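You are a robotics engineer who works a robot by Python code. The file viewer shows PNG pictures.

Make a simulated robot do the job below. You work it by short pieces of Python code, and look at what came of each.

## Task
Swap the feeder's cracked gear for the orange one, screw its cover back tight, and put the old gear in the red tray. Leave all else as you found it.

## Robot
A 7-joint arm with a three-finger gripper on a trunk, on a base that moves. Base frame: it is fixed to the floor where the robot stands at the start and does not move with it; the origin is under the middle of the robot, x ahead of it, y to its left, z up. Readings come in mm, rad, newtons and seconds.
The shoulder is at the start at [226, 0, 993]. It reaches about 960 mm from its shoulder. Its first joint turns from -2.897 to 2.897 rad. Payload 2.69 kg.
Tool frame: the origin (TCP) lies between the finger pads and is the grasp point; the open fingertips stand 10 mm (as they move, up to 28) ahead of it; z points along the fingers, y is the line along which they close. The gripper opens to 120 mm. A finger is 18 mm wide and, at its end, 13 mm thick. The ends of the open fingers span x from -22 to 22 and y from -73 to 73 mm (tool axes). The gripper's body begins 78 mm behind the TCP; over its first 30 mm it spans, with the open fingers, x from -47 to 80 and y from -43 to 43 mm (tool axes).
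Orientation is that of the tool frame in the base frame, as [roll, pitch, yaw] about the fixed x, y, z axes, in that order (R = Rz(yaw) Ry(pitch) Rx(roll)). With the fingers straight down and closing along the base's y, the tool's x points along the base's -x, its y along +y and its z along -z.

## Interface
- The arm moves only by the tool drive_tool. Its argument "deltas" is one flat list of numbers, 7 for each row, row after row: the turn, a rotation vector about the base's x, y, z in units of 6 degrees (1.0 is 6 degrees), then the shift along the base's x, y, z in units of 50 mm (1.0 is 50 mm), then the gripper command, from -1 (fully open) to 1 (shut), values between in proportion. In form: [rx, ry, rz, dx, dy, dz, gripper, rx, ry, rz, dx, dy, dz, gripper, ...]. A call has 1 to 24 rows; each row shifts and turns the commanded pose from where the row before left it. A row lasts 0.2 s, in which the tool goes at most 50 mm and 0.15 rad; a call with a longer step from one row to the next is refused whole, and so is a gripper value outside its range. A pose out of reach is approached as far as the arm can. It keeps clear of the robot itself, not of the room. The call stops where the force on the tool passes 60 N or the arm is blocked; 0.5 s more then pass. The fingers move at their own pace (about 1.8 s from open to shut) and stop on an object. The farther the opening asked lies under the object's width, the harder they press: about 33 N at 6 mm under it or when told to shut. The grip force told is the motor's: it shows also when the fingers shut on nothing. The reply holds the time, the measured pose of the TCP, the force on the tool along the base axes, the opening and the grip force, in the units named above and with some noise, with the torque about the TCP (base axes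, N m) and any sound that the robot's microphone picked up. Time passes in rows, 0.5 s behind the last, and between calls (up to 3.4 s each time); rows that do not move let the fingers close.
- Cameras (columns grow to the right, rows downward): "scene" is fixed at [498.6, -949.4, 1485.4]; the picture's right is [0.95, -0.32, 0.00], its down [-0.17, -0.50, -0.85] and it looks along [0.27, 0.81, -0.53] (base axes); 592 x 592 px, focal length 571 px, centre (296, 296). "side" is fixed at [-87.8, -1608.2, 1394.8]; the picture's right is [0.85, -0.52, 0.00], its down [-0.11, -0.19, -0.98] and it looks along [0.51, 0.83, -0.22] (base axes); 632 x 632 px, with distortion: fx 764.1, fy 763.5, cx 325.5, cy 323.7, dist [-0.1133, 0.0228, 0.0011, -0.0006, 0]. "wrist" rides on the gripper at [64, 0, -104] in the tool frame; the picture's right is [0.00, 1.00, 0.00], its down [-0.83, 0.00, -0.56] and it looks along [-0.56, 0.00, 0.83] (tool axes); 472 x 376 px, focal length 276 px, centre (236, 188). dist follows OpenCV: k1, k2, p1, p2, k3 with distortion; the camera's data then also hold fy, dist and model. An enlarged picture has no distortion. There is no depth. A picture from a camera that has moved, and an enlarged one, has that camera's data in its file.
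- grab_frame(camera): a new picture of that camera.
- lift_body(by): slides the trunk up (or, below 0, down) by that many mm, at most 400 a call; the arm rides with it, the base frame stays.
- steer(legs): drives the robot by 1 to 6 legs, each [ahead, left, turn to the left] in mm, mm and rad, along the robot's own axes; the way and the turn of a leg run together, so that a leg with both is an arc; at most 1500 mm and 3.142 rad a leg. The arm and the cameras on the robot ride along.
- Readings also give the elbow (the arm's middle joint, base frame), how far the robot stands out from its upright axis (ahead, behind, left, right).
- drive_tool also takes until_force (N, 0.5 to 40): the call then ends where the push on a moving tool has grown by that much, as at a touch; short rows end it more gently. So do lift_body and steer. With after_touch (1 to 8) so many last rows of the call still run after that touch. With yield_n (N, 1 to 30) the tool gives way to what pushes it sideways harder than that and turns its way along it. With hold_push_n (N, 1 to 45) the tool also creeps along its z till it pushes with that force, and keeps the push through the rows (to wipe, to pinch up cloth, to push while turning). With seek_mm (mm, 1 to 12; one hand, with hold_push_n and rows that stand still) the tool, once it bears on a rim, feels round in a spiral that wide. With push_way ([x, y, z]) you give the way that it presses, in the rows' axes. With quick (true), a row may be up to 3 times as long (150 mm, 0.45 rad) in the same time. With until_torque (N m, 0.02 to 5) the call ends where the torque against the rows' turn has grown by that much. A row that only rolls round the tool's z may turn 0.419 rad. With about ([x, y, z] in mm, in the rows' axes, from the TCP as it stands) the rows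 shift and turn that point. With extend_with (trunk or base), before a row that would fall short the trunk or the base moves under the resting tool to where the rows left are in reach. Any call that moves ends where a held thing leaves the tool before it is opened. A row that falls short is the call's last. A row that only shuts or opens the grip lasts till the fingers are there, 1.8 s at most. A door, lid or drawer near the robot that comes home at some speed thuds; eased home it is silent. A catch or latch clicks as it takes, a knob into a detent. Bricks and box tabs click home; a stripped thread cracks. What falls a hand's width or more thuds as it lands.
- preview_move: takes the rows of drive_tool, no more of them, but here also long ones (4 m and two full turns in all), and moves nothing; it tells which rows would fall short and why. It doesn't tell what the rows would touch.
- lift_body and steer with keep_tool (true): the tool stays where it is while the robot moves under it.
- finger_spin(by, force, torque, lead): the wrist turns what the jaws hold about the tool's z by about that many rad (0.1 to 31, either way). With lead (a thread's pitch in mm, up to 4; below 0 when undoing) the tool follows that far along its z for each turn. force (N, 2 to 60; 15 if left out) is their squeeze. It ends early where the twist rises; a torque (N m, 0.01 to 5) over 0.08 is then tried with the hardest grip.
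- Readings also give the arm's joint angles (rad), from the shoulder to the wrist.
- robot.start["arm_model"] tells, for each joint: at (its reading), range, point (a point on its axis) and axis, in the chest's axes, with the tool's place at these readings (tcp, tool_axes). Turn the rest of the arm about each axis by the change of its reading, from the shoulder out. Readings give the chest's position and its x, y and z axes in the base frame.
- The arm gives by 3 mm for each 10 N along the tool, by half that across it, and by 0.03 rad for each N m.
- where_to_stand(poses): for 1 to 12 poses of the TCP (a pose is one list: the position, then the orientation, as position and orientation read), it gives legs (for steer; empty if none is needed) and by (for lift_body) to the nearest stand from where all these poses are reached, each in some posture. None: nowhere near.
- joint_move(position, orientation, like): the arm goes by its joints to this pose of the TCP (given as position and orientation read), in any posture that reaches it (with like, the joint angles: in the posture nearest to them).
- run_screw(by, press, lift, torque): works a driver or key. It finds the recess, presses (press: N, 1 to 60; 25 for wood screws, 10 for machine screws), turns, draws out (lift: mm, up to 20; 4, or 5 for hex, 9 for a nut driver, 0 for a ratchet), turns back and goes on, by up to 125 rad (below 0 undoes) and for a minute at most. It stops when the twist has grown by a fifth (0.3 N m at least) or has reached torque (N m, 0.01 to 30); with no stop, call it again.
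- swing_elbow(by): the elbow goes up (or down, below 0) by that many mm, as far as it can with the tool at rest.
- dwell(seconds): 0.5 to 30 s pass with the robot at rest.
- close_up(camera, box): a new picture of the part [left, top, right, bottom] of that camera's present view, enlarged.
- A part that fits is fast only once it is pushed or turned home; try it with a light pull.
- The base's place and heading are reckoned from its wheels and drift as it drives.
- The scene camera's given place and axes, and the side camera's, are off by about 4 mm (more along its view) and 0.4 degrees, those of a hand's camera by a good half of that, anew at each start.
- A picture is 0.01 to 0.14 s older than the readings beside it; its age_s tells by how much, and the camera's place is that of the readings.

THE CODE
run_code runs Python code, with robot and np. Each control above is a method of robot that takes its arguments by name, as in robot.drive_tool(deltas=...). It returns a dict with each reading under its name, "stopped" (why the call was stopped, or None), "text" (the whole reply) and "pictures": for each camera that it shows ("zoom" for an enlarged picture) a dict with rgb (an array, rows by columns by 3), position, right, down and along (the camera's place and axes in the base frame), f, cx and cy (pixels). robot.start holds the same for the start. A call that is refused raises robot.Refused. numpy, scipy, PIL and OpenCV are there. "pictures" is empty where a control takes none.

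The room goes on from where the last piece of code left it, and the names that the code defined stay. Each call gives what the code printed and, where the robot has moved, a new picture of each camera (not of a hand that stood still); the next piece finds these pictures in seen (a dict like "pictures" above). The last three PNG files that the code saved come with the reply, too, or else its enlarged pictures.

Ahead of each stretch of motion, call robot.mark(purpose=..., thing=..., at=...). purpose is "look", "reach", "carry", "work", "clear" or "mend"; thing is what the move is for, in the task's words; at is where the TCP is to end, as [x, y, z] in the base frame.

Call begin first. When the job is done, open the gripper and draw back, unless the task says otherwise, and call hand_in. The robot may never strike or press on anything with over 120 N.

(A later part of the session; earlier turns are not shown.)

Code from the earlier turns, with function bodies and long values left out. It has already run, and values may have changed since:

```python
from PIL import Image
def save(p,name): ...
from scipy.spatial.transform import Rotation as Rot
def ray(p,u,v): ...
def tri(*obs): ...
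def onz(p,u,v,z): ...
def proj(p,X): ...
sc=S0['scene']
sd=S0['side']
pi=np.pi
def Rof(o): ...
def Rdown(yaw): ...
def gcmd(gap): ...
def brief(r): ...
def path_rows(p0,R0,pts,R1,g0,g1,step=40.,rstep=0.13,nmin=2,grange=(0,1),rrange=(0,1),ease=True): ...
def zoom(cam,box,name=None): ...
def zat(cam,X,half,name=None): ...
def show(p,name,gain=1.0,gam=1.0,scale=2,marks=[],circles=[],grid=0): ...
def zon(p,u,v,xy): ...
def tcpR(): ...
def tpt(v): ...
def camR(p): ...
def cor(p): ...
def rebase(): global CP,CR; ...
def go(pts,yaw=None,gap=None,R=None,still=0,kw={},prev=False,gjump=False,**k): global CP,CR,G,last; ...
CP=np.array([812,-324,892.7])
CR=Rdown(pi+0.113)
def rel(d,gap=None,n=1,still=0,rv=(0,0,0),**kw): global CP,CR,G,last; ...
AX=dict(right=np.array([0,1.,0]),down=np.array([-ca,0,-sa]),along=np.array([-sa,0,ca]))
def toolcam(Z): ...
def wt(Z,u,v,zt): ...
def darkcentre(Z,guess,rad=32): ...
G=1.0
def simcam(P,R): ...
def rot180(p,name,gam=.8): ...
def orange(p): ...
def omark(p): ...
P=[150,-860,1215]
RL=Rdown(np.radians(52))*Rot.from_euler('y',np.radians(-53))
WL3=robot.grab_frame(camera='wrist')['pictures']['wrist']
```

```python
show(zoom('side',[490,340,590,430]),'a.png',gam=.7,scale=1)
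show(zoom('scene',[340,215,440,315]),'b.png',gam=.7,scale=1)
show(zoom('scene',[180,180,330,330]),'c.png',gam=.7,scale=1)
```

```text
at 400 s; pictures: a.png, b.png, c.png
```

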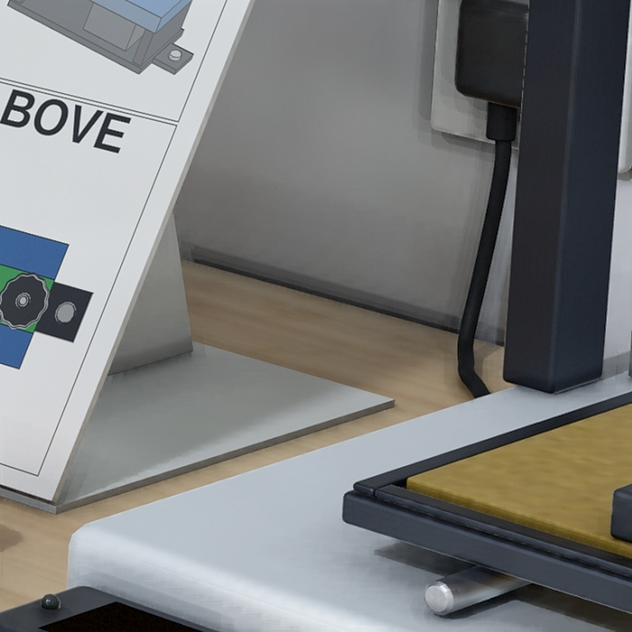

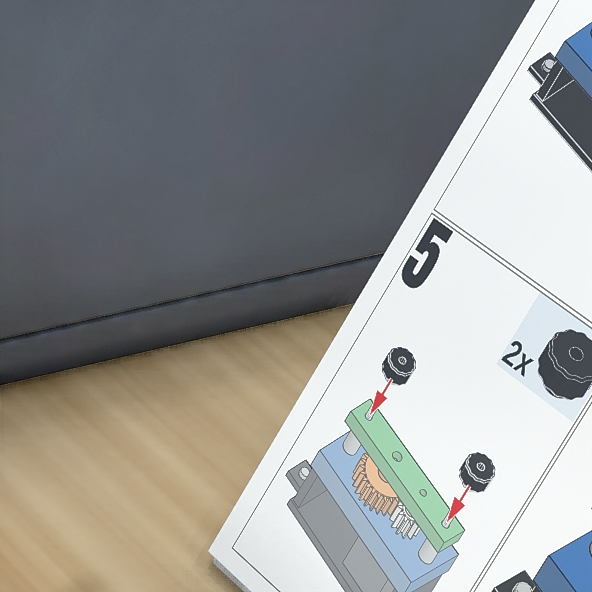

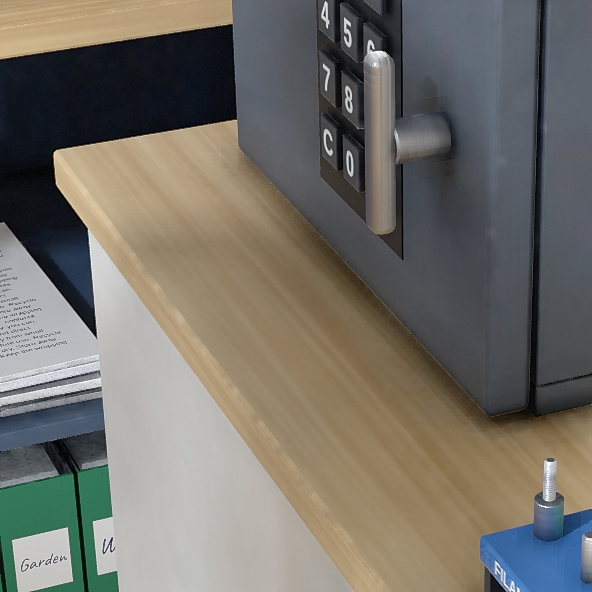

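```python
c3=cor(WL3)
for uv in [(367,94),(287,0),(50,90),(0,79),(240,132)]: print(uv,onz(c3,*uv,760))
print('safe TL',tri((sc,236,103),(sd,223,237)))
def dirs(R,P,hs,els=(-10,-25,-40)):
    c=simcam(P,R)
    for el in els: print(el,[tuple(proj(c,c['position']+1000*np.array([np.cos(np.radians(el))*np.cos(np.radians(h)),np.cos(np.radians(el))*np.sin(np.radians(h)),np.sin(np.radians(el))])).round().astype(int).tolist()) for h in hs])
hs=(-160,-180,-200,-220)
R1=CR*Rot.from_euler('z',-5.0); print(R1.apply(AX['along'])); dirs(R1,P,hs)
R2=Rot.from_euler('z',np.radians(-30))*CR*Rot.from_euler('z',-5.0); print(R2.apply(AX['along'])); dirs(R2,P,hs)
```

```text
(367, 94) [  -39.25 -2016.42   760.  ]
(287, 0) [  -54.86 -1316.     760.  ]
(50, 90) [-1070.58 -1177.96   760.  ]
(0, 79) [-1104.46 -1023.96   760.  ]
(240, 132) [ -850.54 -2196.07   760.  ]
safe TL (array([ 808.49,  428.52, 1158.68]), [1.1, 1.1])
[-0.89 -0.27 -0.37]
-10 [(293, 209), (235, 289), (159, 384), (24, 533)]
-25 [(231, 168), (177, 240), (101, 315), (-32, 417)]
-40 [(168, 127), (119, 189), (44, 247), (-83, 312)]
[-0.9   0.21 -0.37]
-10 [(378, 68), (320, 167), (265, 249), (201, 333)]
-25 [(297, 38), (254, 130), (206, 204), (143, 276)]
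-40 [(217, 7), (187, 93), (146, 159), (85, 218)]
at 400 s; pictures: none, as the robot has not moved
```

```python
def roll_rows(R,ang,g,mx=0.40):
    n=int(np.ceil(abs(ang)/mx)); z=R.apply([0,0,1]); return [float(v) for v in (list(z*ang/n/np.radians(6))+[0,0,0,g])*n]
P2=np.array([107,-811,1220.])
Rm=Rot.from_euler('z',np.radians(-22))*CR*Rot.from_euler('z',-0.45)
rows=path_rows(CP,CR,[P2],Rm,G,G,ease=False,rstep=.14)+roll_rows(Rm,-4.5,G)
pv=robot.preview_move(deltas=rows); print(len(rows)//7,pv['text'])
if 'every row' in pv['text']:
    robot.mark(purpose='look',thing='orange gear',at=P2.tolist())
    last=robot.drive_tool(deltas=rows); brief(last); CP=P2; CR=Rm*Rot.from_euler('z',-4.5)
    WL4=robot.grab_frame(camera='wrist')['pictures']['wrist']
    def upright(p,name,gam=1.0,s=2):
        up=np.array([0,0,1.]); a=np.degrees(np.arctan2(up@p['right'],-(up@p['down'])))
        im=Image.fromarray((255*(p['rgb']/255.)**gam).astype(np.uint8)); im=im.resize((im.width*s,im.height*s),Image.BICUBIC).rotate(a,Image.BICUBIC,expand=True); im.save(name)
    upright(WL4,'a.png')
```

```text
15 every row is in reach
t 403.7 pos [108.3, -811.7, 1220.9] ori [2.231, 0.194, -0.898] F [-0.5, -0.2, -0.1] T [0.0, 0.0, -0.03] gap 118.5 grip 0.2 stop None
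  q [1.255, 1.965, 1.037, 1.136, 1.342, 1.276, -1.772] elbow [493.2, -532.0, 1145.7] chest [322.2, -212.4, 990.3]
  >> joints allow a turn about the tool's z of: [4.712, -1.222]
at 404 s; pictures: scene, wrist, side, a.png
```

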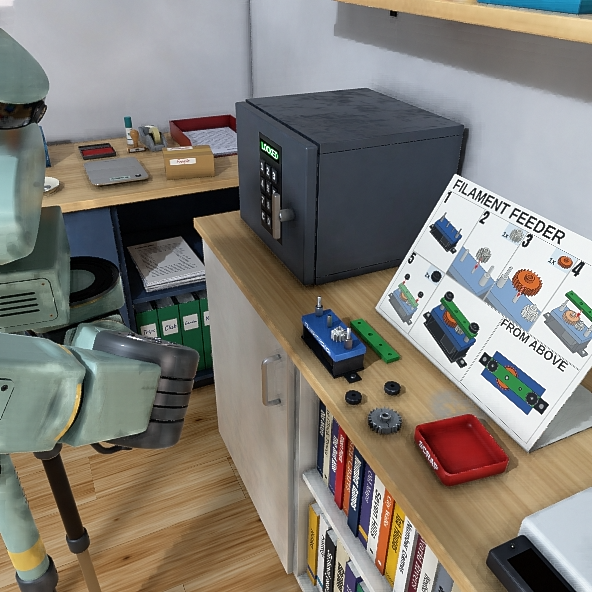

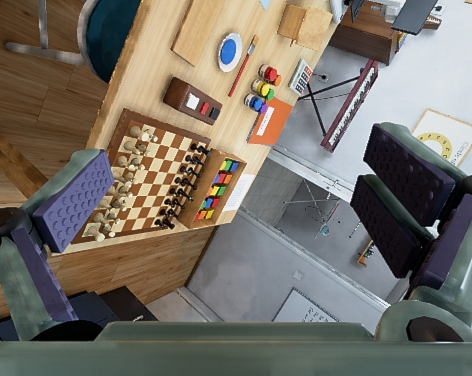

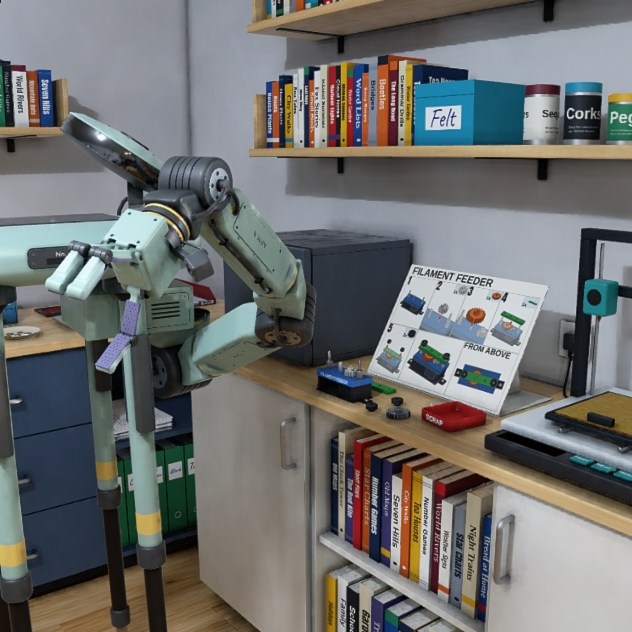

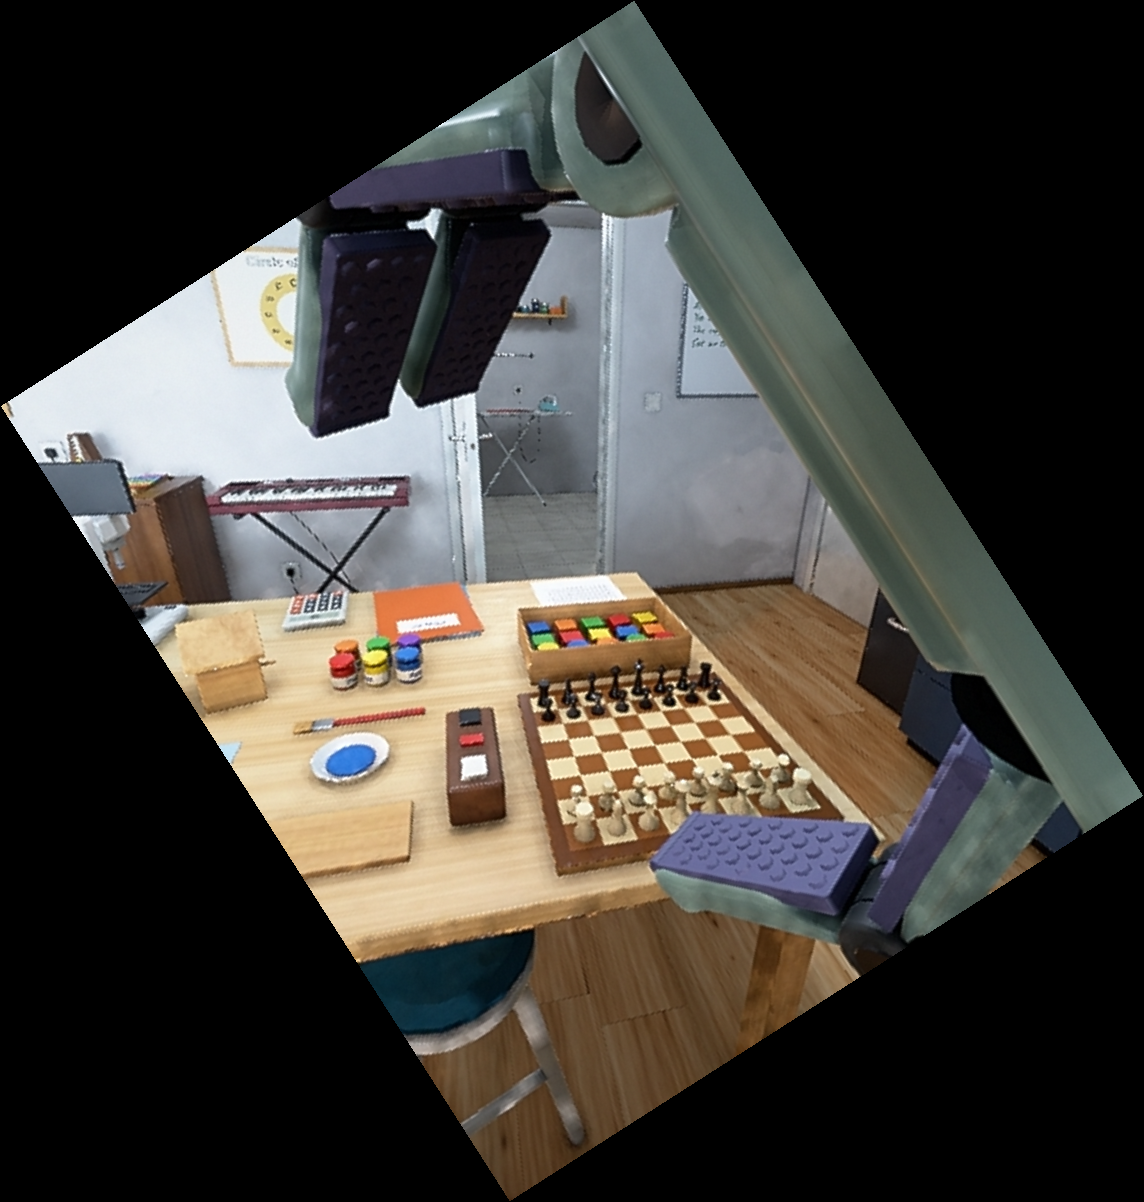

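```python
P=[740,20,1270]
RL=Rdown(np.radians(-85))*Rot.from_euler('y',np.radians(-42))
print(np.linalg.norm((RL*CR.inv()).as_rotvec()))
go([[450,-800,1220],[740,-520,1230],[790,-200,1255],P],R=RL,prev=True,step=49,ease=False)
```

```text
1.3756037470929974
24 would fall short: row 8, 9, 10, 11, 12, 13, 14, 15, 16, 17, 18, 19, 20, 21, 22, 23, 24 (row 8: joint 2, 6 at its end (1 is at the shoulder); short by 44.0 mm and 0.052 rad; another posture of the arm reaches the last pose; with extend_with the robot looks for a place from which the rows are in reach)
at 404 s; pictures: scene, wrist, side
```

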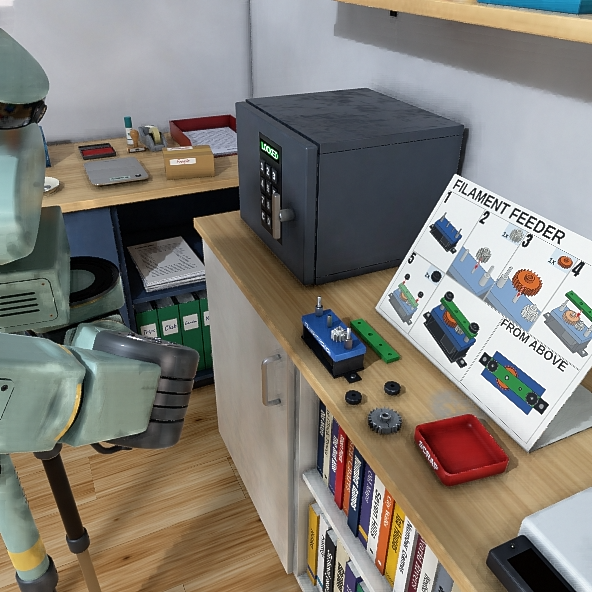

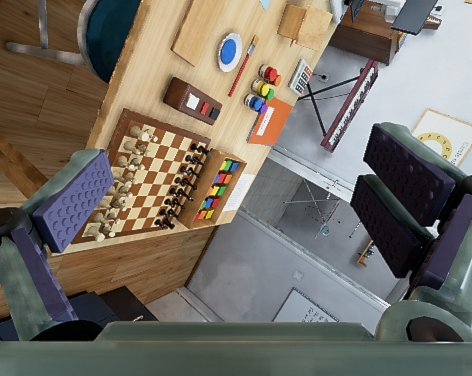

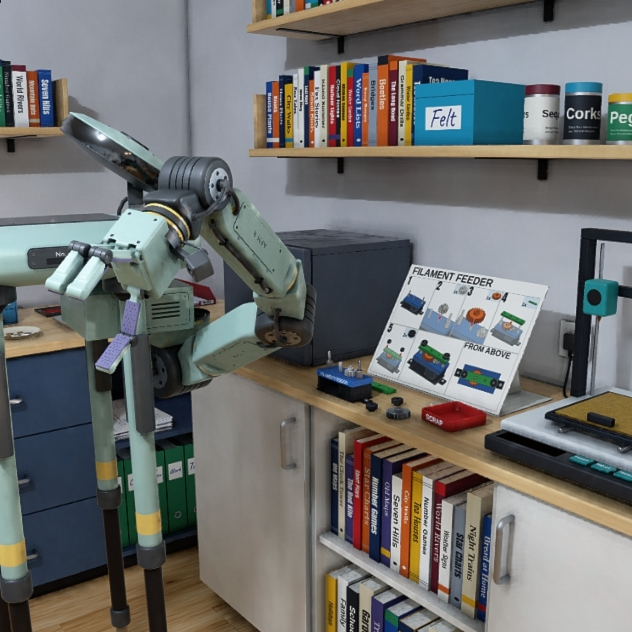

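```python
from scipy.spatial.transform import Slerp
for uv in [(521,377),(567,388)]: print('wall',onz(sd,*uv,852))
print('shelf',onz(sc,420,12,1480),onz(sc,590,38,1480),'card TR',onz(sd,549,286,1118))
def key_rows(keys,g0,g1,step=45,rstep=.135):
    Ps=np.array([k[0] for k in keys],float); Rs=Rot.concatenate([k[1] for k in keys])
    c=np.r_[0,np.cumsum([max(np.linalg.norm(Ps[i+1]-Ps[i])/step,(Rs[i+1]*Rs[i].inv()).magnitude()/rstep,1e-6) for i in range(len(Ps)-1)])]
    w=[.5]+[1]*max(int(np.ceil(c[-1]-1.6)),1)+[.75,.35]; u=np.r_[0,np.cumsum(w)]/sum(w)*c[-1]; u[-1]=c[-1]
    X=np.array([np.interp(u,c,Ps[:,k]) for k in range(3)]).T; Q=Slerp(c,Rs)(np.clip(u,0,c[-1])); rows=[]
    for i in range(len(u)-1):
        rows+=list((Q[i+1]*Q[i].inv()).as_rotvec()/np.radians(6))+list((X[i+1]-X[i])/50)+[g0+(g1-g0)*(i+1)/(len(u)-1)]
    return [float(v) for v in rows]
def run_rows(rows,endP,endR,**kw):
    global last,CP,CR,G
    n=len(rows)//7; k=int(np.ceil(n/24)); m=int(np.ceil(n/k))
    for i in range(k):
        last=robot.drive_tool(deltas=rows[i*m*7:(i+1)*m*7],**kw)
        if last['stopped']: brief(last); rebase(); return False
    CP=np.array(endP,float); CR=endR; G=rows[-1]; brief(last); print('  err',np.array(last['position'])-CP); return True
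def merge(rows,k):
    A=np.array(rows).reshape(-1,7); out=[]
    for i in range(0,len(A),k):
        B=A[i:i+k]; R=Rot.identity()
        for b in B: R=Rot.from_rotvec(b[:3]*np.radians(6))*R
        out+=list(R.as_rotvec()/np.radians(6))+list(B[:,3:6].sum(0))+[B[-1,6]]
    return [float(v) for v in out]
SH=np.array([422,-212,990.])
def Rout(h,roll,tilt=53): return Rdown(np.radians(h))*Rot.from_euler('y',np.radians(tilt))*Rot.from_euler('z',roll)
r0=(Rout(-150,0).inv()*CR).as_rotvec(); print(r0)
keys=[(CP,CR)]
for s in np.linspace(0,1,9)[1:]:
    h=-150+150*s; a=np.radians(-107+116*s); rad=525-90*np.sin(pi*min(s,.999)**.9*.85)
    R=Rout(h,r0[2]*(1-s)); W=SH+[rad*np.cos(a),rad*np.sin(a),368-15*s]; keys.append((W+235*R.apply([0,0,1]),R))
keys.append((np.array([1165,-125,1200.]),Rout(0,0)))
print(np.array([k[0] for k in keys]).round())
rows=key_rows(keys,G,gcmd(110)); print(len(rows)//7); print(robot.preview_move(deltas=merge(rows,2))['text'])
```

```text
wall [1273.78 -314.57  852.  ]
wall [1300.64 -439.82  852.  ]
shelf [ 527.94 -897.63 1480.  ] [ 530.39 -916.26 1480.  ] card TR [1160.63 -488.39 1118.  ]
[ 0.    0.   -1.81]
[[ 107. -811. 1220.]
 [ 277. -842. 1215.]
 [ 446. -838. 1213.]
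 [ 608. -797. 1211.]
 [ 757. -722. 1209.]
 [ 886. -615. 1207.]
 [ 990. -479. 1205.]
 [1060. -317. 1203.]
 [1088. -136. 1202.]
 [1165. -125. 1200.]]
34
every row is in reach
at 404 s; pictures: scene, wrist, side
```

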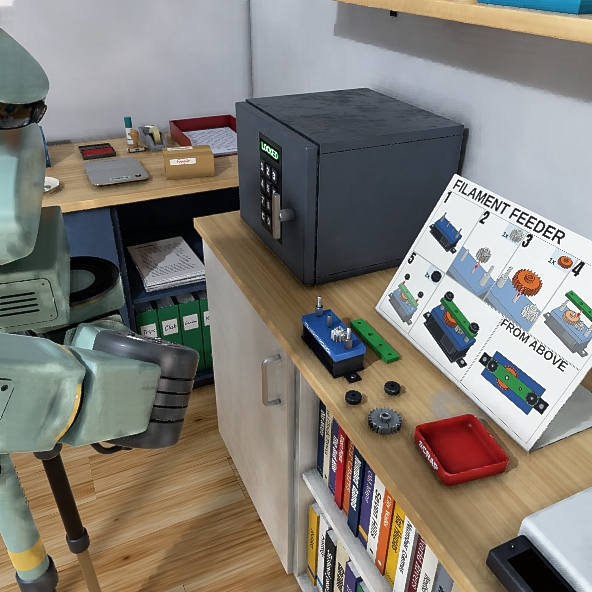

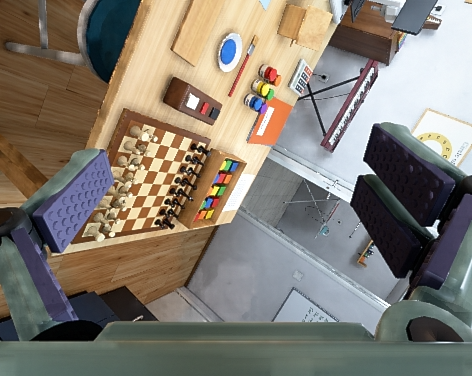

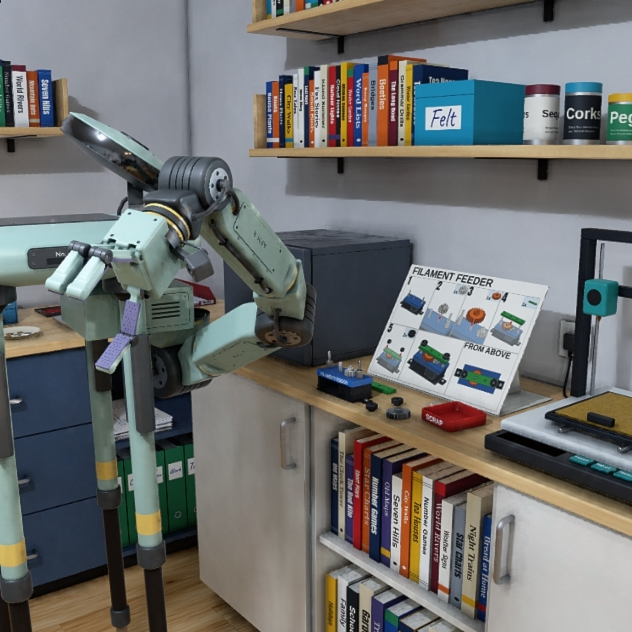

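```python
A=zoom('scene',[472,0,592,120]); B=zoom('side',[400,100,520,220]); show(A,'a.png',scale=1,grid=50); show(B,'b.png',scale=1,grid=50)
print(tri((sc,579,14),(sd,474,145)), tri((sc,393,15),(sd,341,172)))
for uv in [(250,155),(430,157),(630,158)]:
    o,d=ray(sd,*uv); 
    for x0 in (1000,1050):
        t=(x0-0.11*o[1]-o[0])/(d[0]+0.11*d[1]); print(uv,x0,o+t*d)
for uv in [(345,2),(470,24),(590,42)]: print(uv,onz(sc,*uv,1385))
```

```text
(array([1051.46, -350.78, 1414.62]), [2.5, 2.5]) (array([1187.35,  389.12, 1340.36]), [1.4, 1.4])
(250, 155) 1000 [ 943.18  516.59 1391.13]
(250, 155) 1050 [ 983.93  600.59 1390.98]
(430, 157) 1000 [1026.13 -237.56 1388.11]
(430, 157) 1050 [1070.17 -183.37 1387.85]
(630, 158) 1000 [1080.66 -733.25 1392.84]
(630, 158) 1050 [1126.85 -698.65 1392.76]
(345, 2) [ 997.57  233.84 1385.  ]
(470, 24) [1029.47 -161.22 1385.  ]
(590, 42) [1065.07 -360.57 1385.  ]
at 404 s; pictures: a.png, b.png
```

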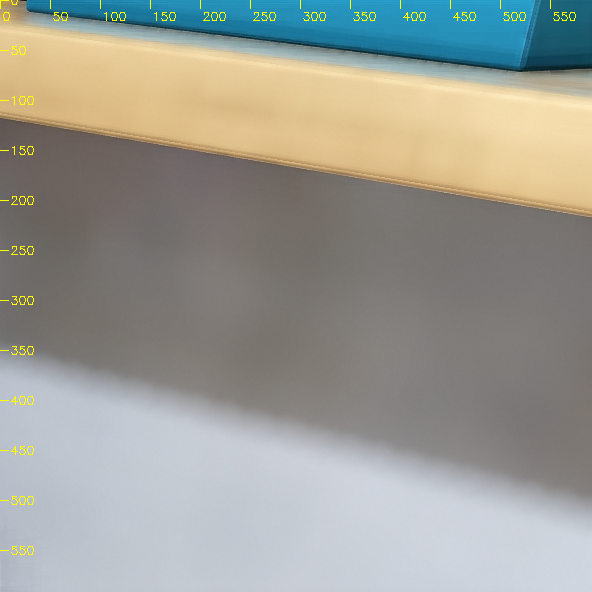

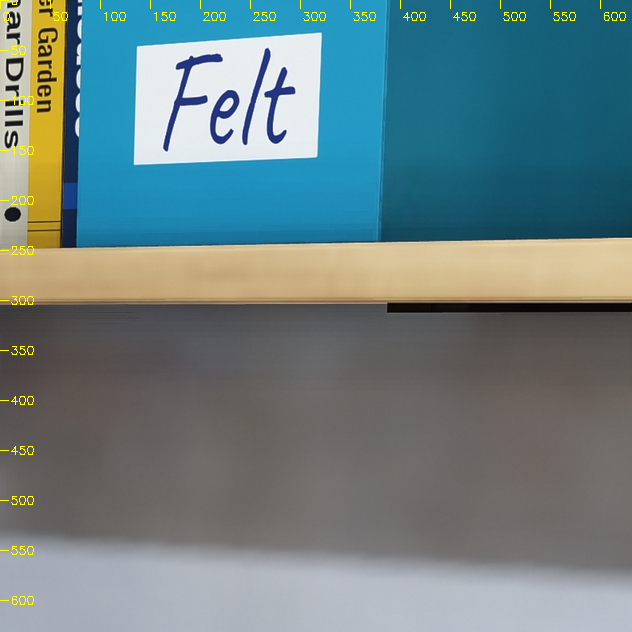

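```python
keys=[(CP,CR)]
for s in np.linspace(0,1,9)[1:]:
    h=-150+150*s; a=np.radians(-107+116*s); rad=525-100*np.sin(pi*min(s,.999)**.9*.8)
    R=Rout(h,r0[2]*(1-s),53+7*s); W=SH+[rad*np.cos(a),rad*np.sin(a),368-50*s]; keys.append((W+235*R.apply([0,0,1]),R))
P=np.array([1163,-125,1190.]); keys.append((P,Rout(0,0,60)))
print(np.array([k[0] for k in keys]).round())
rows=key_rows(keys,G,gcmd(110)); pv=robot.preview_move(deltas=merge(rows,2))['text']; print(len(rows)//7,pv)
if 'every row' in pv:
    robot.mark(purpose='look',thing='orange gear',at=P.tolist())
    run_rows(rows,P,keys[-1][1])
    WL5=robot.grab_frame(camera='wrist')['pictures']['wrist']; show(WL5,'a.png',gam=.7)
```

```text
[[ 107. -811. 1220.]
 [ 276. -842. 1213.]
 [ 444. -838. 1210.]
 [ 605. -798. 1207.]
 [ 753. -724. 1203.]
 [ 882. -617. 1200.]
 [ 986. -481. 1197.]
 [1057. -320. 1194.]
 [1086. -139. 1190.]
 [1163. -125. 1190.]]
34 every row is in reach
t 411.5 pos [1161.8, -124.6, 1190.0] ori [3.135, -1.048, 0.008] F [-0.3, -1.1, -0.2] T [0.0, -0.01, -0.01] gap 110.7 grip 0.0 stop None
  q [-0.744, 1.799, 0.96, 1.223, 2.047, 1.285, -0.466] elbow [694.5, -1.6, 1088.6] chest [321.9, -212.1, 987.1]
  >> joints allow a turn about the tool's z of: [3.491, -2.967]
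  err [-1.2  0.4  0. ]
at 412 s; pictures: scene, wrist, side, a.png
```

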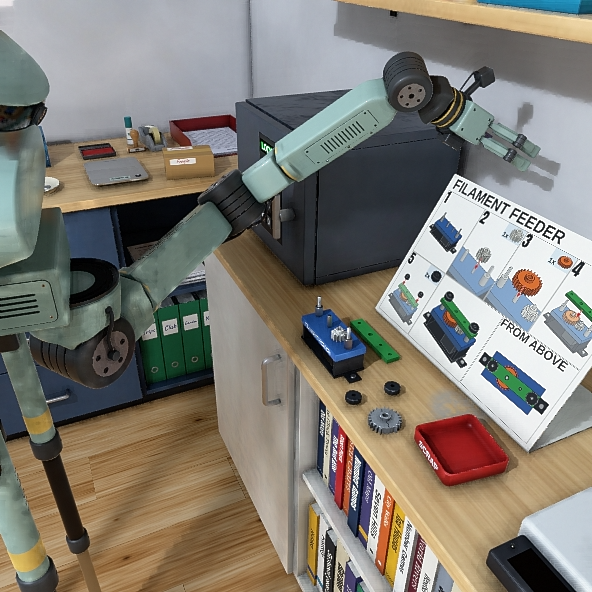

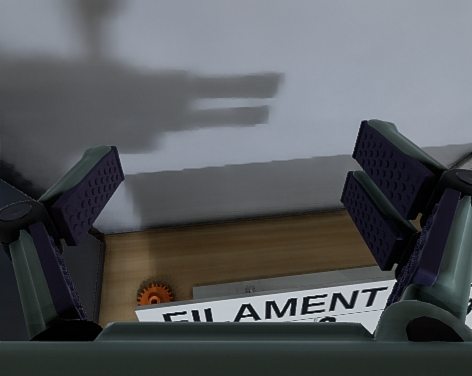

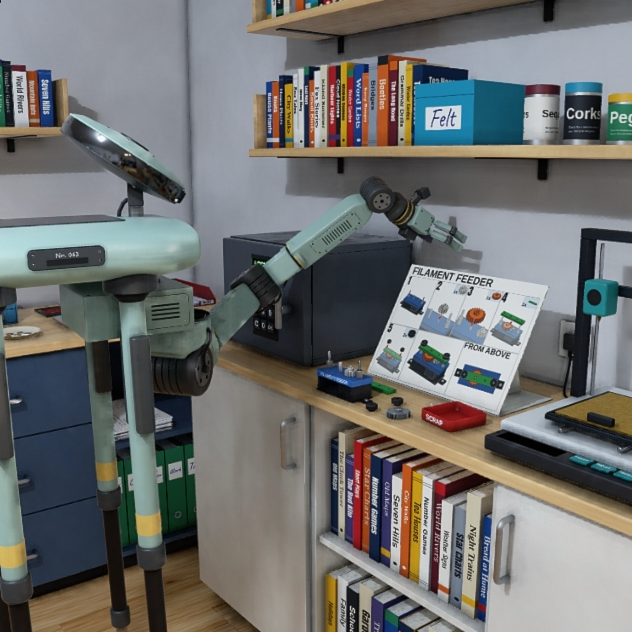

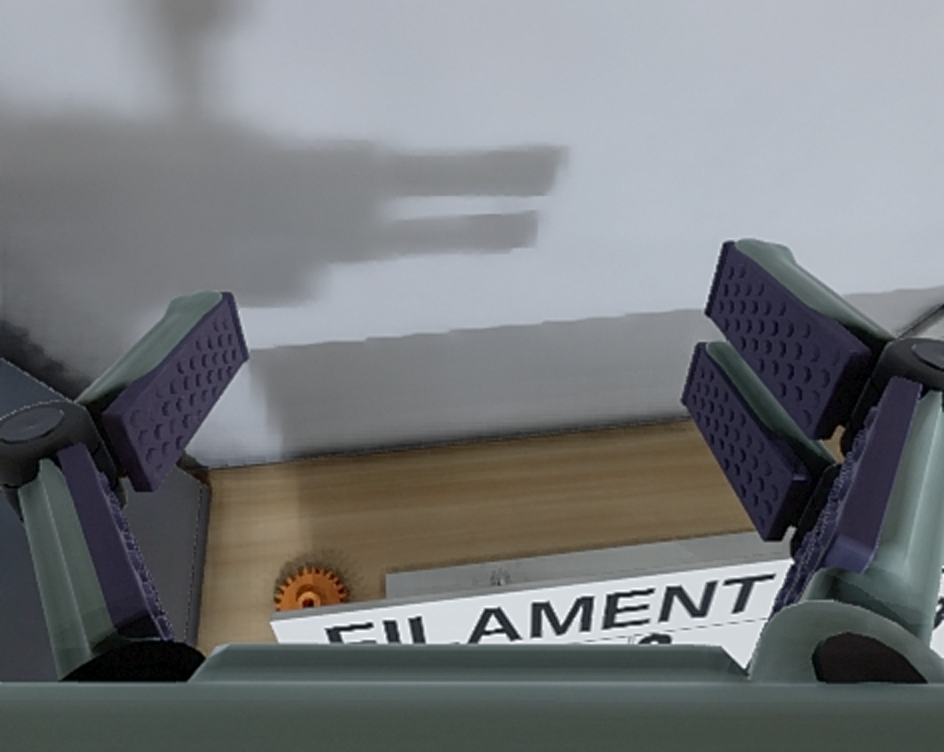

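```python
Zn=zoom('wrist',[85,215,225,327]); show(Zn,'a.png',gam=.6,grid=50)
Zn2=zoom('wrist',[118,265,198,329]); show(Zn2,'b.png',gam=.6,grid=50)
c5=cor(WL5)
print('gear',onz(c5,155.5,299,872))
print('safe bottom',onz(c5,105,243,858.5),onz(c5,100,320,858.5))
print('wall',onz(c5,110,234,858.5),onz(c5,340,211,858.5))
print('base plate',onz(c5,193,287,861),onz(c5,380,266,861))
print('card TL',onz(c5,135.5,310,1124),onz(c5,388,280,1124))
```

```text
gear [1135.23  -11.69  872.  ]
safe bottom [1220.08   84.61  858.5 ] [1107.74   67.8   858.5 ]
wall [1235.12   79.63  858.5 ] [1278.49 -305.84  858.5 ]
base plate [1153.14  -62.89  861.  ] [1185.8  -352.58  861.  ]
card TL [1110.4   -67.12 1124.  ] [1128.01 -219.05 1124.  ]
at 412 s; pictures: a.png, b.png
```

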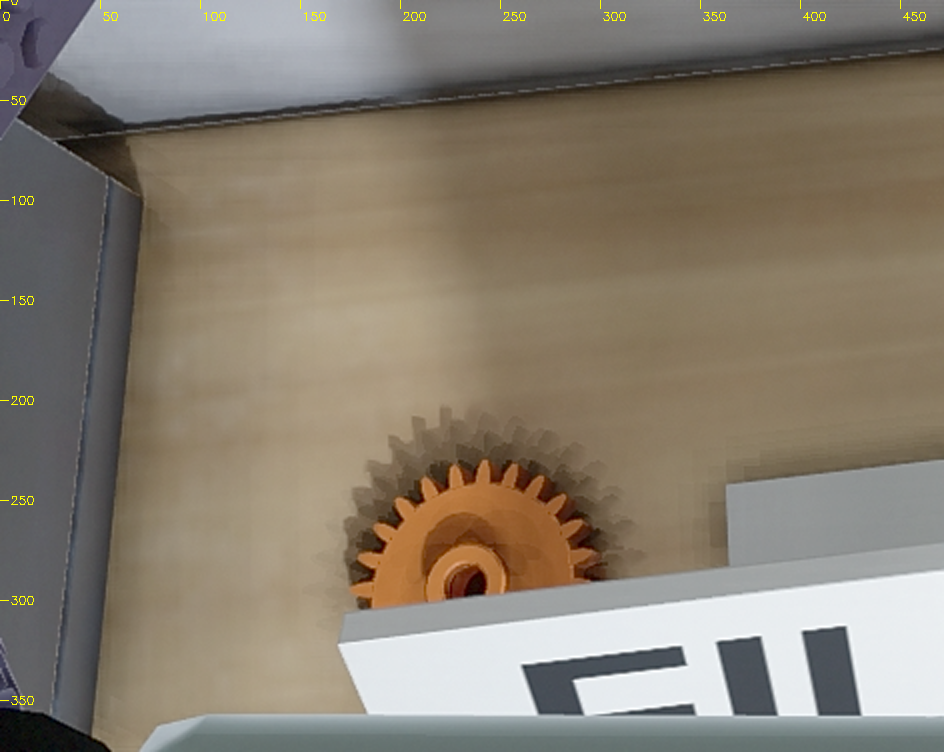

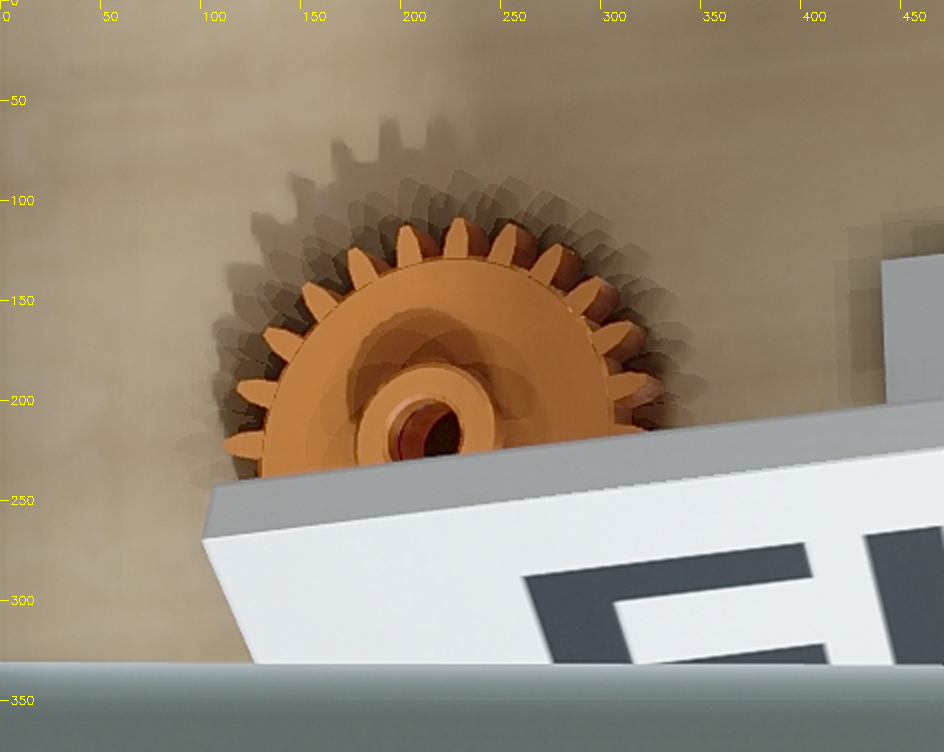

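```python
AM=robot.start['arm_model']; q0=np.array(AM['at']); PT=np.array(AM['point'],float); AXS=np.array(AM['axis'],float); AXS/=np.linalg.norm(AXS,axis=1)[:,None]
TC0=np.array(AM['tcp'],float); TR0=Rot.from_matrix(np.array(AM['tool_axes']).T); RNG=np.array(AM['range'])
def fk(q,chest,CRm=np.eye(3)):
    R=CRm.copy(); t=np.array(chest,float); pts=[];axs=[]
    for i in range(7):
        pts.append(R@PT[i]+t); axs.append(R@AXS[i])
        Ri=Rot.from_rotvec(AXS[i]*(q[i]-q0[i])).as_matrix(); t=t+R@(PT[i]-Ri@PT[i]); R=R@Ri
    return R@TC0+t,Rot.from_matrix(R)*TR0,np.array(pts),np.array(axs)
def fknow(): return fk(last['joint angles'],last['chest position'],np.array(last['chest axes']).T)
tp,tr,pts,axs=fknow(); print(tp,last['position']); print(pts); print(axs)
for cam,half,nm in (('scene',100,'a.png'),('side',75,'b.png')):
    Z=zat(cam,pts[5]+[0,0,-40],half); off=np.array([-2,2,-6.3])
    show(Z,nm,scale=2,gam=.8,marks=[pts[5]+off+axs[5]*k for k in (-60,-50,-40,0,40,50,60)]+[pts[5]+off+tr.apply([0,0,k]) for k in (70,127,157,235)]+[pts[5]+off+(pts[3]-pts[5])*k for k in (.25,.5,.75,1)])
    print(cam,'mm/px',((pts[5]-Z['position'])@Z['along'])/Z['f']/2)
```

```text
[1161.88 -124.44 1187.95] [1161.8, -124.6, 1190.0]
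[[ 421.9  -212.54 1087.1 ]
 [ 421.9  -212.54  987.1 ]
 [ 499.62 -141.65 1011.55]
 [ 697.08   -0.66 1088.3 ]
 [ 793.08  -19.81 1158.48]
 [ 958.15 -124.34 1305.89]
 [1018.73 -124.43 1270.83]]
[[ 0.    0.   -1.  ]
 [ 0.67 -0.74  0.  ]
 [ 0.72  0.66  0.23]
 [ 0.52 -0.3  -0.8 ]
 [ 0.67 -0.43  0.6 ]
 [ 0.22  0.9   0.39]
 [ 0.87  0.   -0.5 ]]
scene mm/px 0.26155691491880273
side mm/px 0.2817243996521567
at 412 s; pictures: a.png, b.png
```

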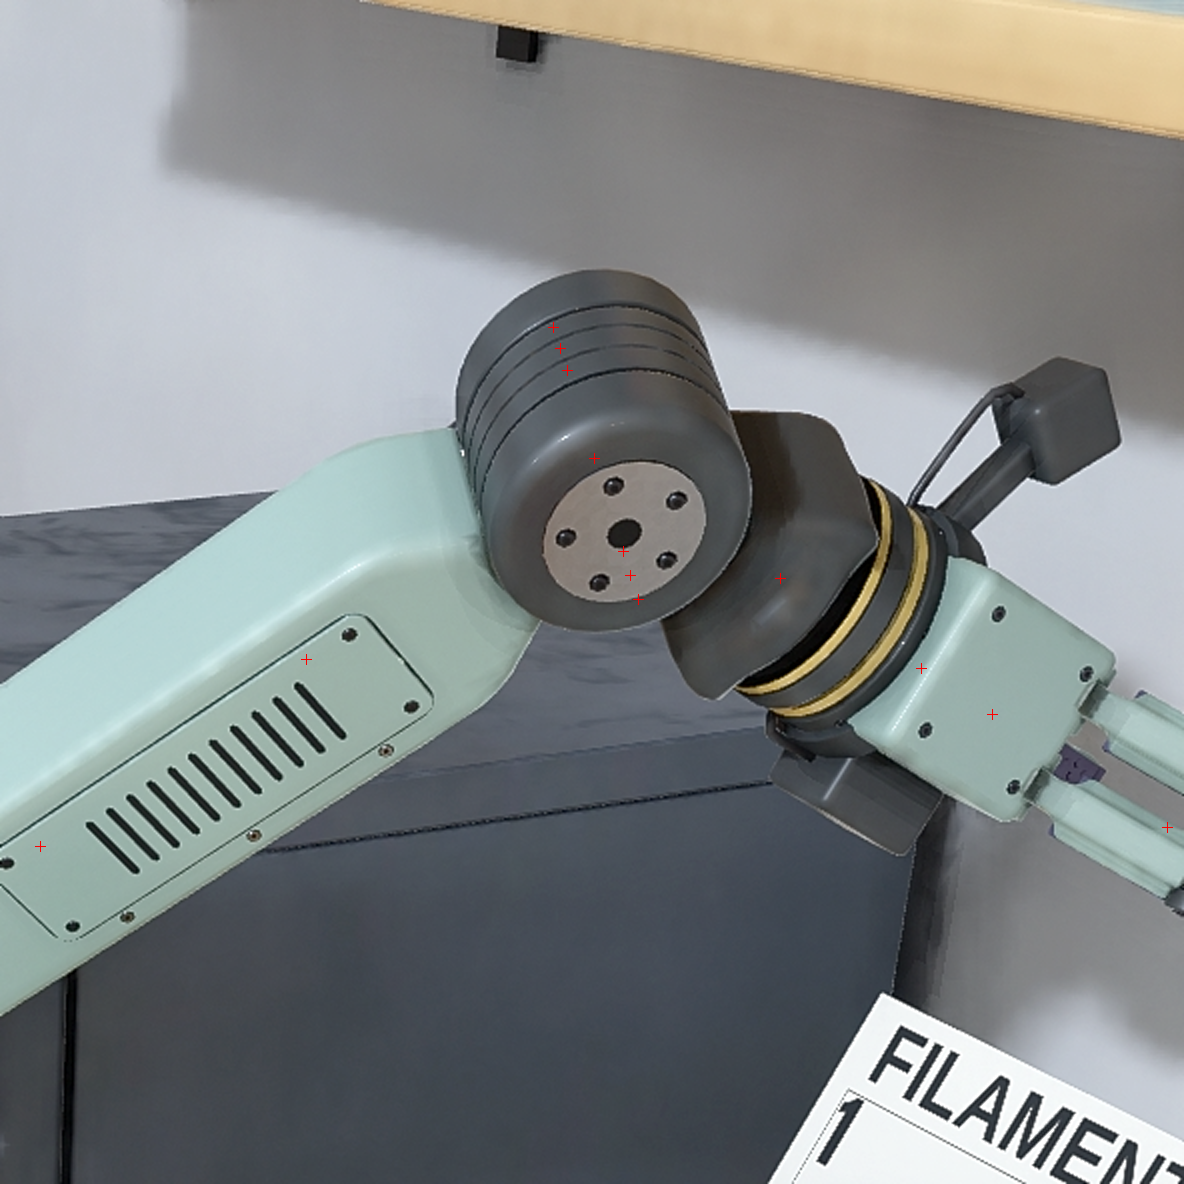

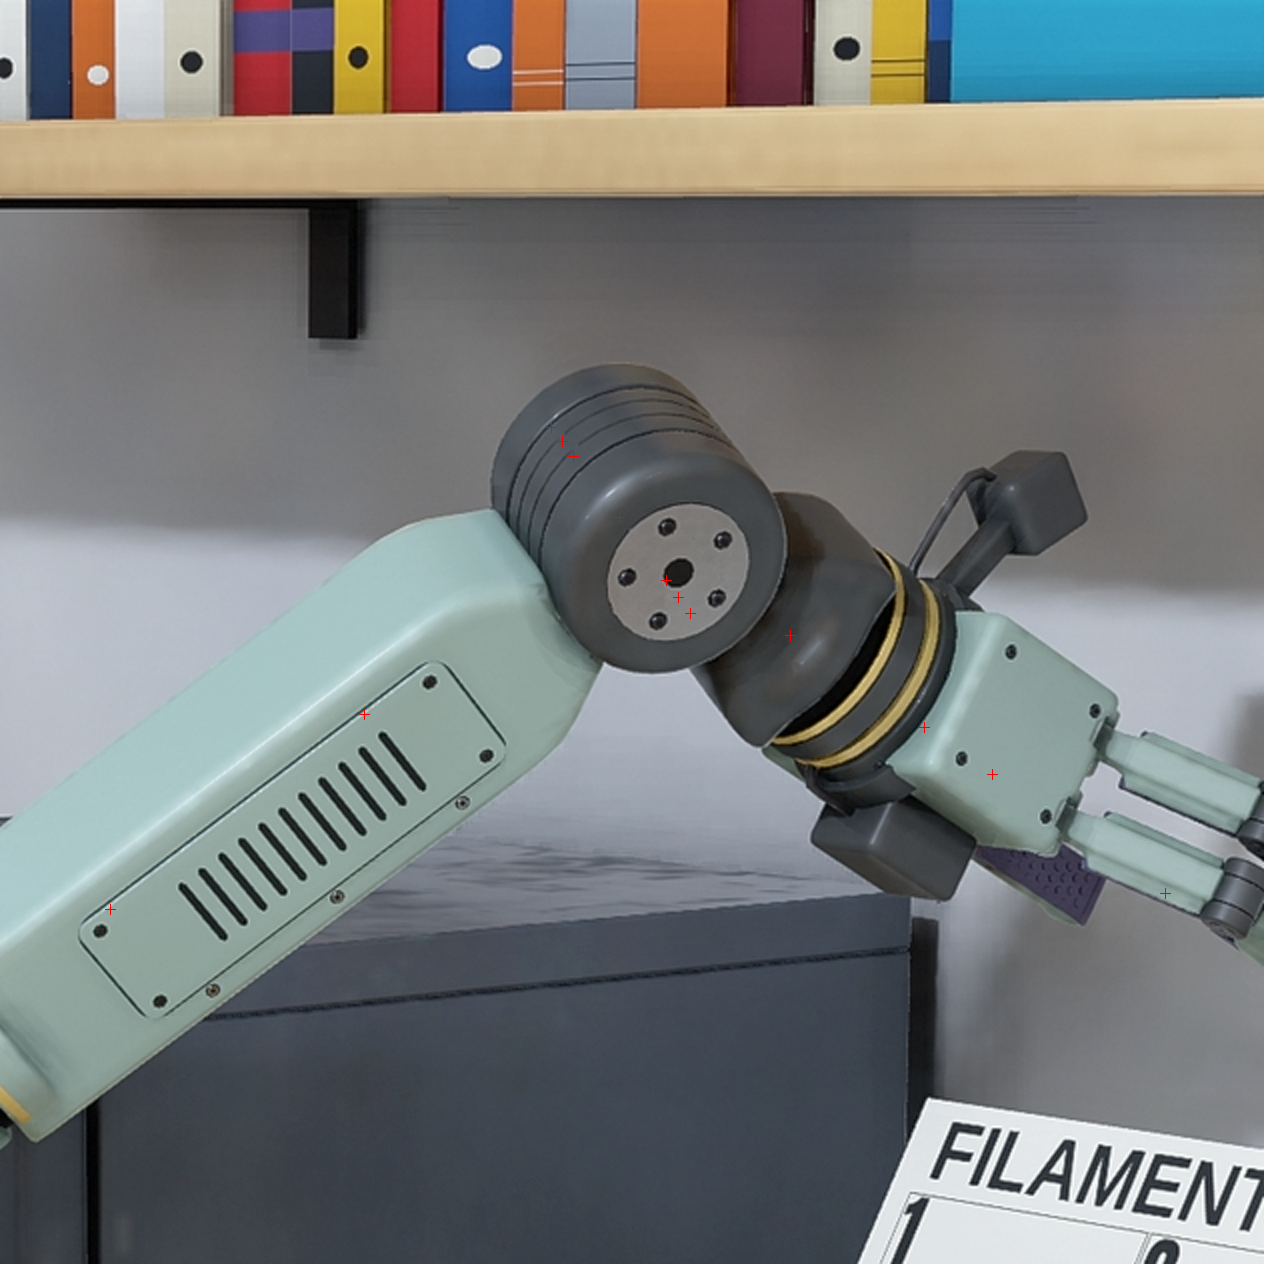

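```python
from scipy.optimize import least_squares
TH=0.113; EA=np.array([np.cos(TH),np.sin(TH),0]); EB=np.array([-np.sin(TH),np.cos(TH),0]); EZ=np.array([0,0,1.])
def ab(X): X=np.array(X,float); return np.stack([X@EA,X@EB,X[...,2]],-1)
def xy(a,b,z): return a*EA+b*EB+z*EZ
print('gear',ab([1135.2,-11.7,872]),'safe',ab([[1220,84.6,858],[1108,67.8,858],[879.4,47.7,1159],[856,44.7,850],[808.5,428.5,1159]]),'card',ab([[1110.4,-67.1,1124],[1153,-63,861],[965.9,-73.2,855]]),'edge',ab([757,-197,850]))
def ik(P,R,chest,q2,qi):
    def f(q):
        tp,tr,_,_=fk(q,chest); return np.r_[tp-P,200*(tr*R.inv()).as_rotvec(),200*(q[1]-q2)]
    s=least_squares(f,qi); return s.x,np.abs(s.fun).max()
OB=dict(safe=([825,-63,850],[1230,335,1168]),card=None,wall=1233,shelf=([985,-1500,1388],[1300,600,1425]))
def dbox(X,lo,hi): return np.linalg.norm(np.maximum(np.maximum(np.array(lo)-X,X-np.array(hi)),0),axis=-1)
def dcard(X):
    o=np.array([945,-194,858.]); u=np.array([152,0,268.]); L=np.linalg.norm(u); u/=L; n=np.array([u[2],0,-u[0]]); Y=X-o
    return dbox(np.stack([Y@u,Y[...,1],Y@n],-1),[0,-430,-1],[L+2,0,7])
def cyl(c,ax,r,h):
    e1=np.cross(ax,[.3,.5,.8]); e1/=np.linalg.norm(e1); e2=np.cross(ax,e1); an=np.linspace(0,2*pi,24,endpoint=False)
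    return np.concatenate([c+ax*t+r*(np.outer(np.cos(an),e1)+np.outer(np.sin(an),e2)) for t in np.linspace(-h,h,max(3,int(h/6)))])
def boxp(lo,hi,n=6): g=np.meshgrid(*[np.linspace(l,h,n) for l,h in zip(lo,hi)]); return np.stack([x.ravel() for x in g],1)
def parts(q,chest,gap,CRm=np.eye(3)):
    tp,tr,pts,axs=fk(q,chest,CRm); W=pts[5]; T=lambda X: tp+tr.apply(X)
    return dict(fing=T(boxp([-22,-gap/2-19,-78],[22,gap/2+19,28],8)),body=T(boxp([-48,-44,-135],[30,44,-78],8)),cam=T(boxp([30,-18,-135],[90,18,-88])),
      link=cyl(W+tr.apply([0,0,60]),tr.apply([0,0,1]),41,40),drum=cyl(W,axs[5],36,39),fore=cyl(W-axs[4]*175,axs[4],40,135),elbow=cyl(pts[3],axs[3],55,50),upper=cyl((pts[3]+pts[1])/2,(pts[3]-pts[1])/np.linalg.norm(pts[3]-pts[1]),50,170))
def clear(q,chest,gap,CRm=np.eye(3),top=4,shift=np.zeros(3)):
    out=[]
    for k,X in parts(q,chest,gap,CRm).items():
        X=ab(X)-shift
        out+=[(dbox(X,*OB['safe']).min(),k+'-safe'),(dcard(X).min(),k+'-card'),((OB['wall']-X[:,0]).min(),k+'-wall'),(dbox(X,*OB['shelf']).min(),k+'-shelf')]
    return [(int(d),n) for d,n in sorted(out)[:top]]
qn=np.array(last['joint angles']); print('now',clear(qn,last['chest position'],110))
Pg=xy(1126,-135,889); Rg=Rdown(TH)
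for dx,dy in ((120,-160),(150,-160),(150,-200),(150,-240),(180,-220),(120,-200)):
    ch=np.array([322+dx,-212+dy,990.])
    for q2 in (1.65,1.8,1.95):
        q,e=ik(Pg,Rg,ch,q2,np.array([-.9,q2,1.3,1.3,1.3,1.6,.3])); _,_,pts,axs=fk(q,ch); f=ab(axs[4])
        print(dx,dy,q2,round(e,1),q,'head',round(np.degrees(np.arctan2(f[1],f[0]))),'rise',round(np.degrees(np.arcsin(f[2]))),clear(q,ch,76,top=3))
```

```text
gear [1126.64 -139.63  872.  ] safe [[1221.76  -53.51  858.  ]
 [1108.58  -57.57  858.  ]
 [ 879.17  -51.77 1159.  ]
 [ 855.58  -52.11  850.  ]
 [ 851.66  334.6  1159.  ]] card [[1095.75 -191.88 1124.  ]
 [1138.54 -192.61  861.  ]
 [ 951.49 -181.65  855.  ]] edge [ 729.96 -281.1   850.  ]
now [(19, 'fore-safe'), (44, 'drum-shelf'), (47, 'fing-card'), (49, 'fing-wall')]
120 -160 1.65 0.0 [-0.84  1.65  1.18  0.6   1.86  1.86  0.14] head 8 rise 16 [(13, 'fore-card'), (14, 'fing-safe'), (15, 'drum-card')]
120 -160 1.8 0.0 [-0.86  1.8   1.66  0.6   1.36  1.71  0.14] head 8 rise 8 [(14, 'fore-card'), (14, 'fing-safe'), (15, 'drum-card')]
120 -160 1.95 0.0 [-0.8   1.95  2.2   0.6   0.85  1.56  0.21] head 12 rise 0 [(11, 'fore-card'), (13, 'drum-card'), (15, 'fing-safe')]
150 -160 1.65 0.0 [-1.    1.65  1.27  0.86  1.71  1.85  0.03] head 2 rise 16 [(15, 'fing-safe'), (17, 'cam-wall'), (18, 'fore-card')]
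150 -160 1.8 0.0 [-1.02  1.8   1.59  0.86  1.38  1.7   0.03] head 2 rise 7 [(15, 'fing-safe'), (17, 'cam-wall'), (18, 'fore-card')]
150 -160 1.95 0.0 [-0.99  1.95  1.94  0.86  1.05  1.56  0.08] head 5 rise -1 [(15, 'fing-safe'), (16, 'fore-card'), (16, 'cam-wall')]
150 -200 1.65 0.0 [-0.93  1.65  1.19  0.64  1.83  1.86  0.2 ] head 11 rise 16 [(10, 'fore-card'), (13, 'drum-card'), (15, 'fing-safe')]
150 -200 1.8 0.0 [-0.95  1.8   1.65  0.64  1.37  1.71  0.19] head 11 rise 8 [(11, 'fore-card'), (13, 'drum-card'), (14, 'fing-safe')]
150 -200 1.95 0.0 [-0.9   1.95  2.15  0.64  0.89  1.56  0.26] head 15 rise 0 [(9, 'fore-card'), (12, 'drum-card'), (15, 'fing-safe')]
150 -240 1.65 2.3 [-0.67  1.65  0.    0.21  3.14  1.85  0.56] head 32 rise 17 [(0, 'fore-card'), (8, 'drum-card'), (16, 'fing-safe')]
150 -240 1.8 2.3 [-0.76  1.8   2.02  0.2   1.09  1.7   0.47] head 27 rise 8 [(0, 'fore-card'), (5, 'drum-card'), (16, 'fing-safe')]
150 -240 1.95 3.4 [-0.67  1.94  3.14  0.37 -0.    1.55  0.56] head 32 rise 0 [(0, 'fore-card'), (5, 'drum-card'), (16, 'fing-safe')]
180 -220 1.65 0.0 [-1.04  1.65  1.24  0.77  1.76  1.85  0.18] head 10 rise 16 [(11, 'fore-card'), (14, 'drum-card'), (15, 'fing-safe')]
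180 -220 1.8 0.0 [-1.07  1.8   1.62  0.77  1.38  1.7   0.18] head 10 rise 8 [(12, 'fore-card'), (14, 'drum-card'), (14, 'fing-safe')]
180 -220 1.95 0.0 [-1.03  1.95  2.02  0.77  0.99  1.56  0.24] head 13 rise -1 [(10, 'fore-card'), (12, 'drum-card'), (15, 'fing-safe')]
120 -200 1.65 2.6 [-0.6   1.65  0.    0.21  3.14  1.85  0.49] head 28 rise 17 [(0, 'fore-card'), (5, 'drum-card'), (16, 'fing-safe')]
120 -200 1.8 2.6 [-0.69  1.8   2.02  0.2   1.09  1.7   0.4 ] head 23 rise 8 [(0, 'fore-card'), (6, 'drum-card'), (16, 'fing-safe')]
120 -200 1.95 3.8 [-0.6   1.94  3.14  0.37 -0.    1.55  0.49] head 28 rise 0 [(0, 'fore-card'), (3, 'drum-card'), (16, 'fing-safe')]
at 412 s; pictures: none, as the robot has not moved
```

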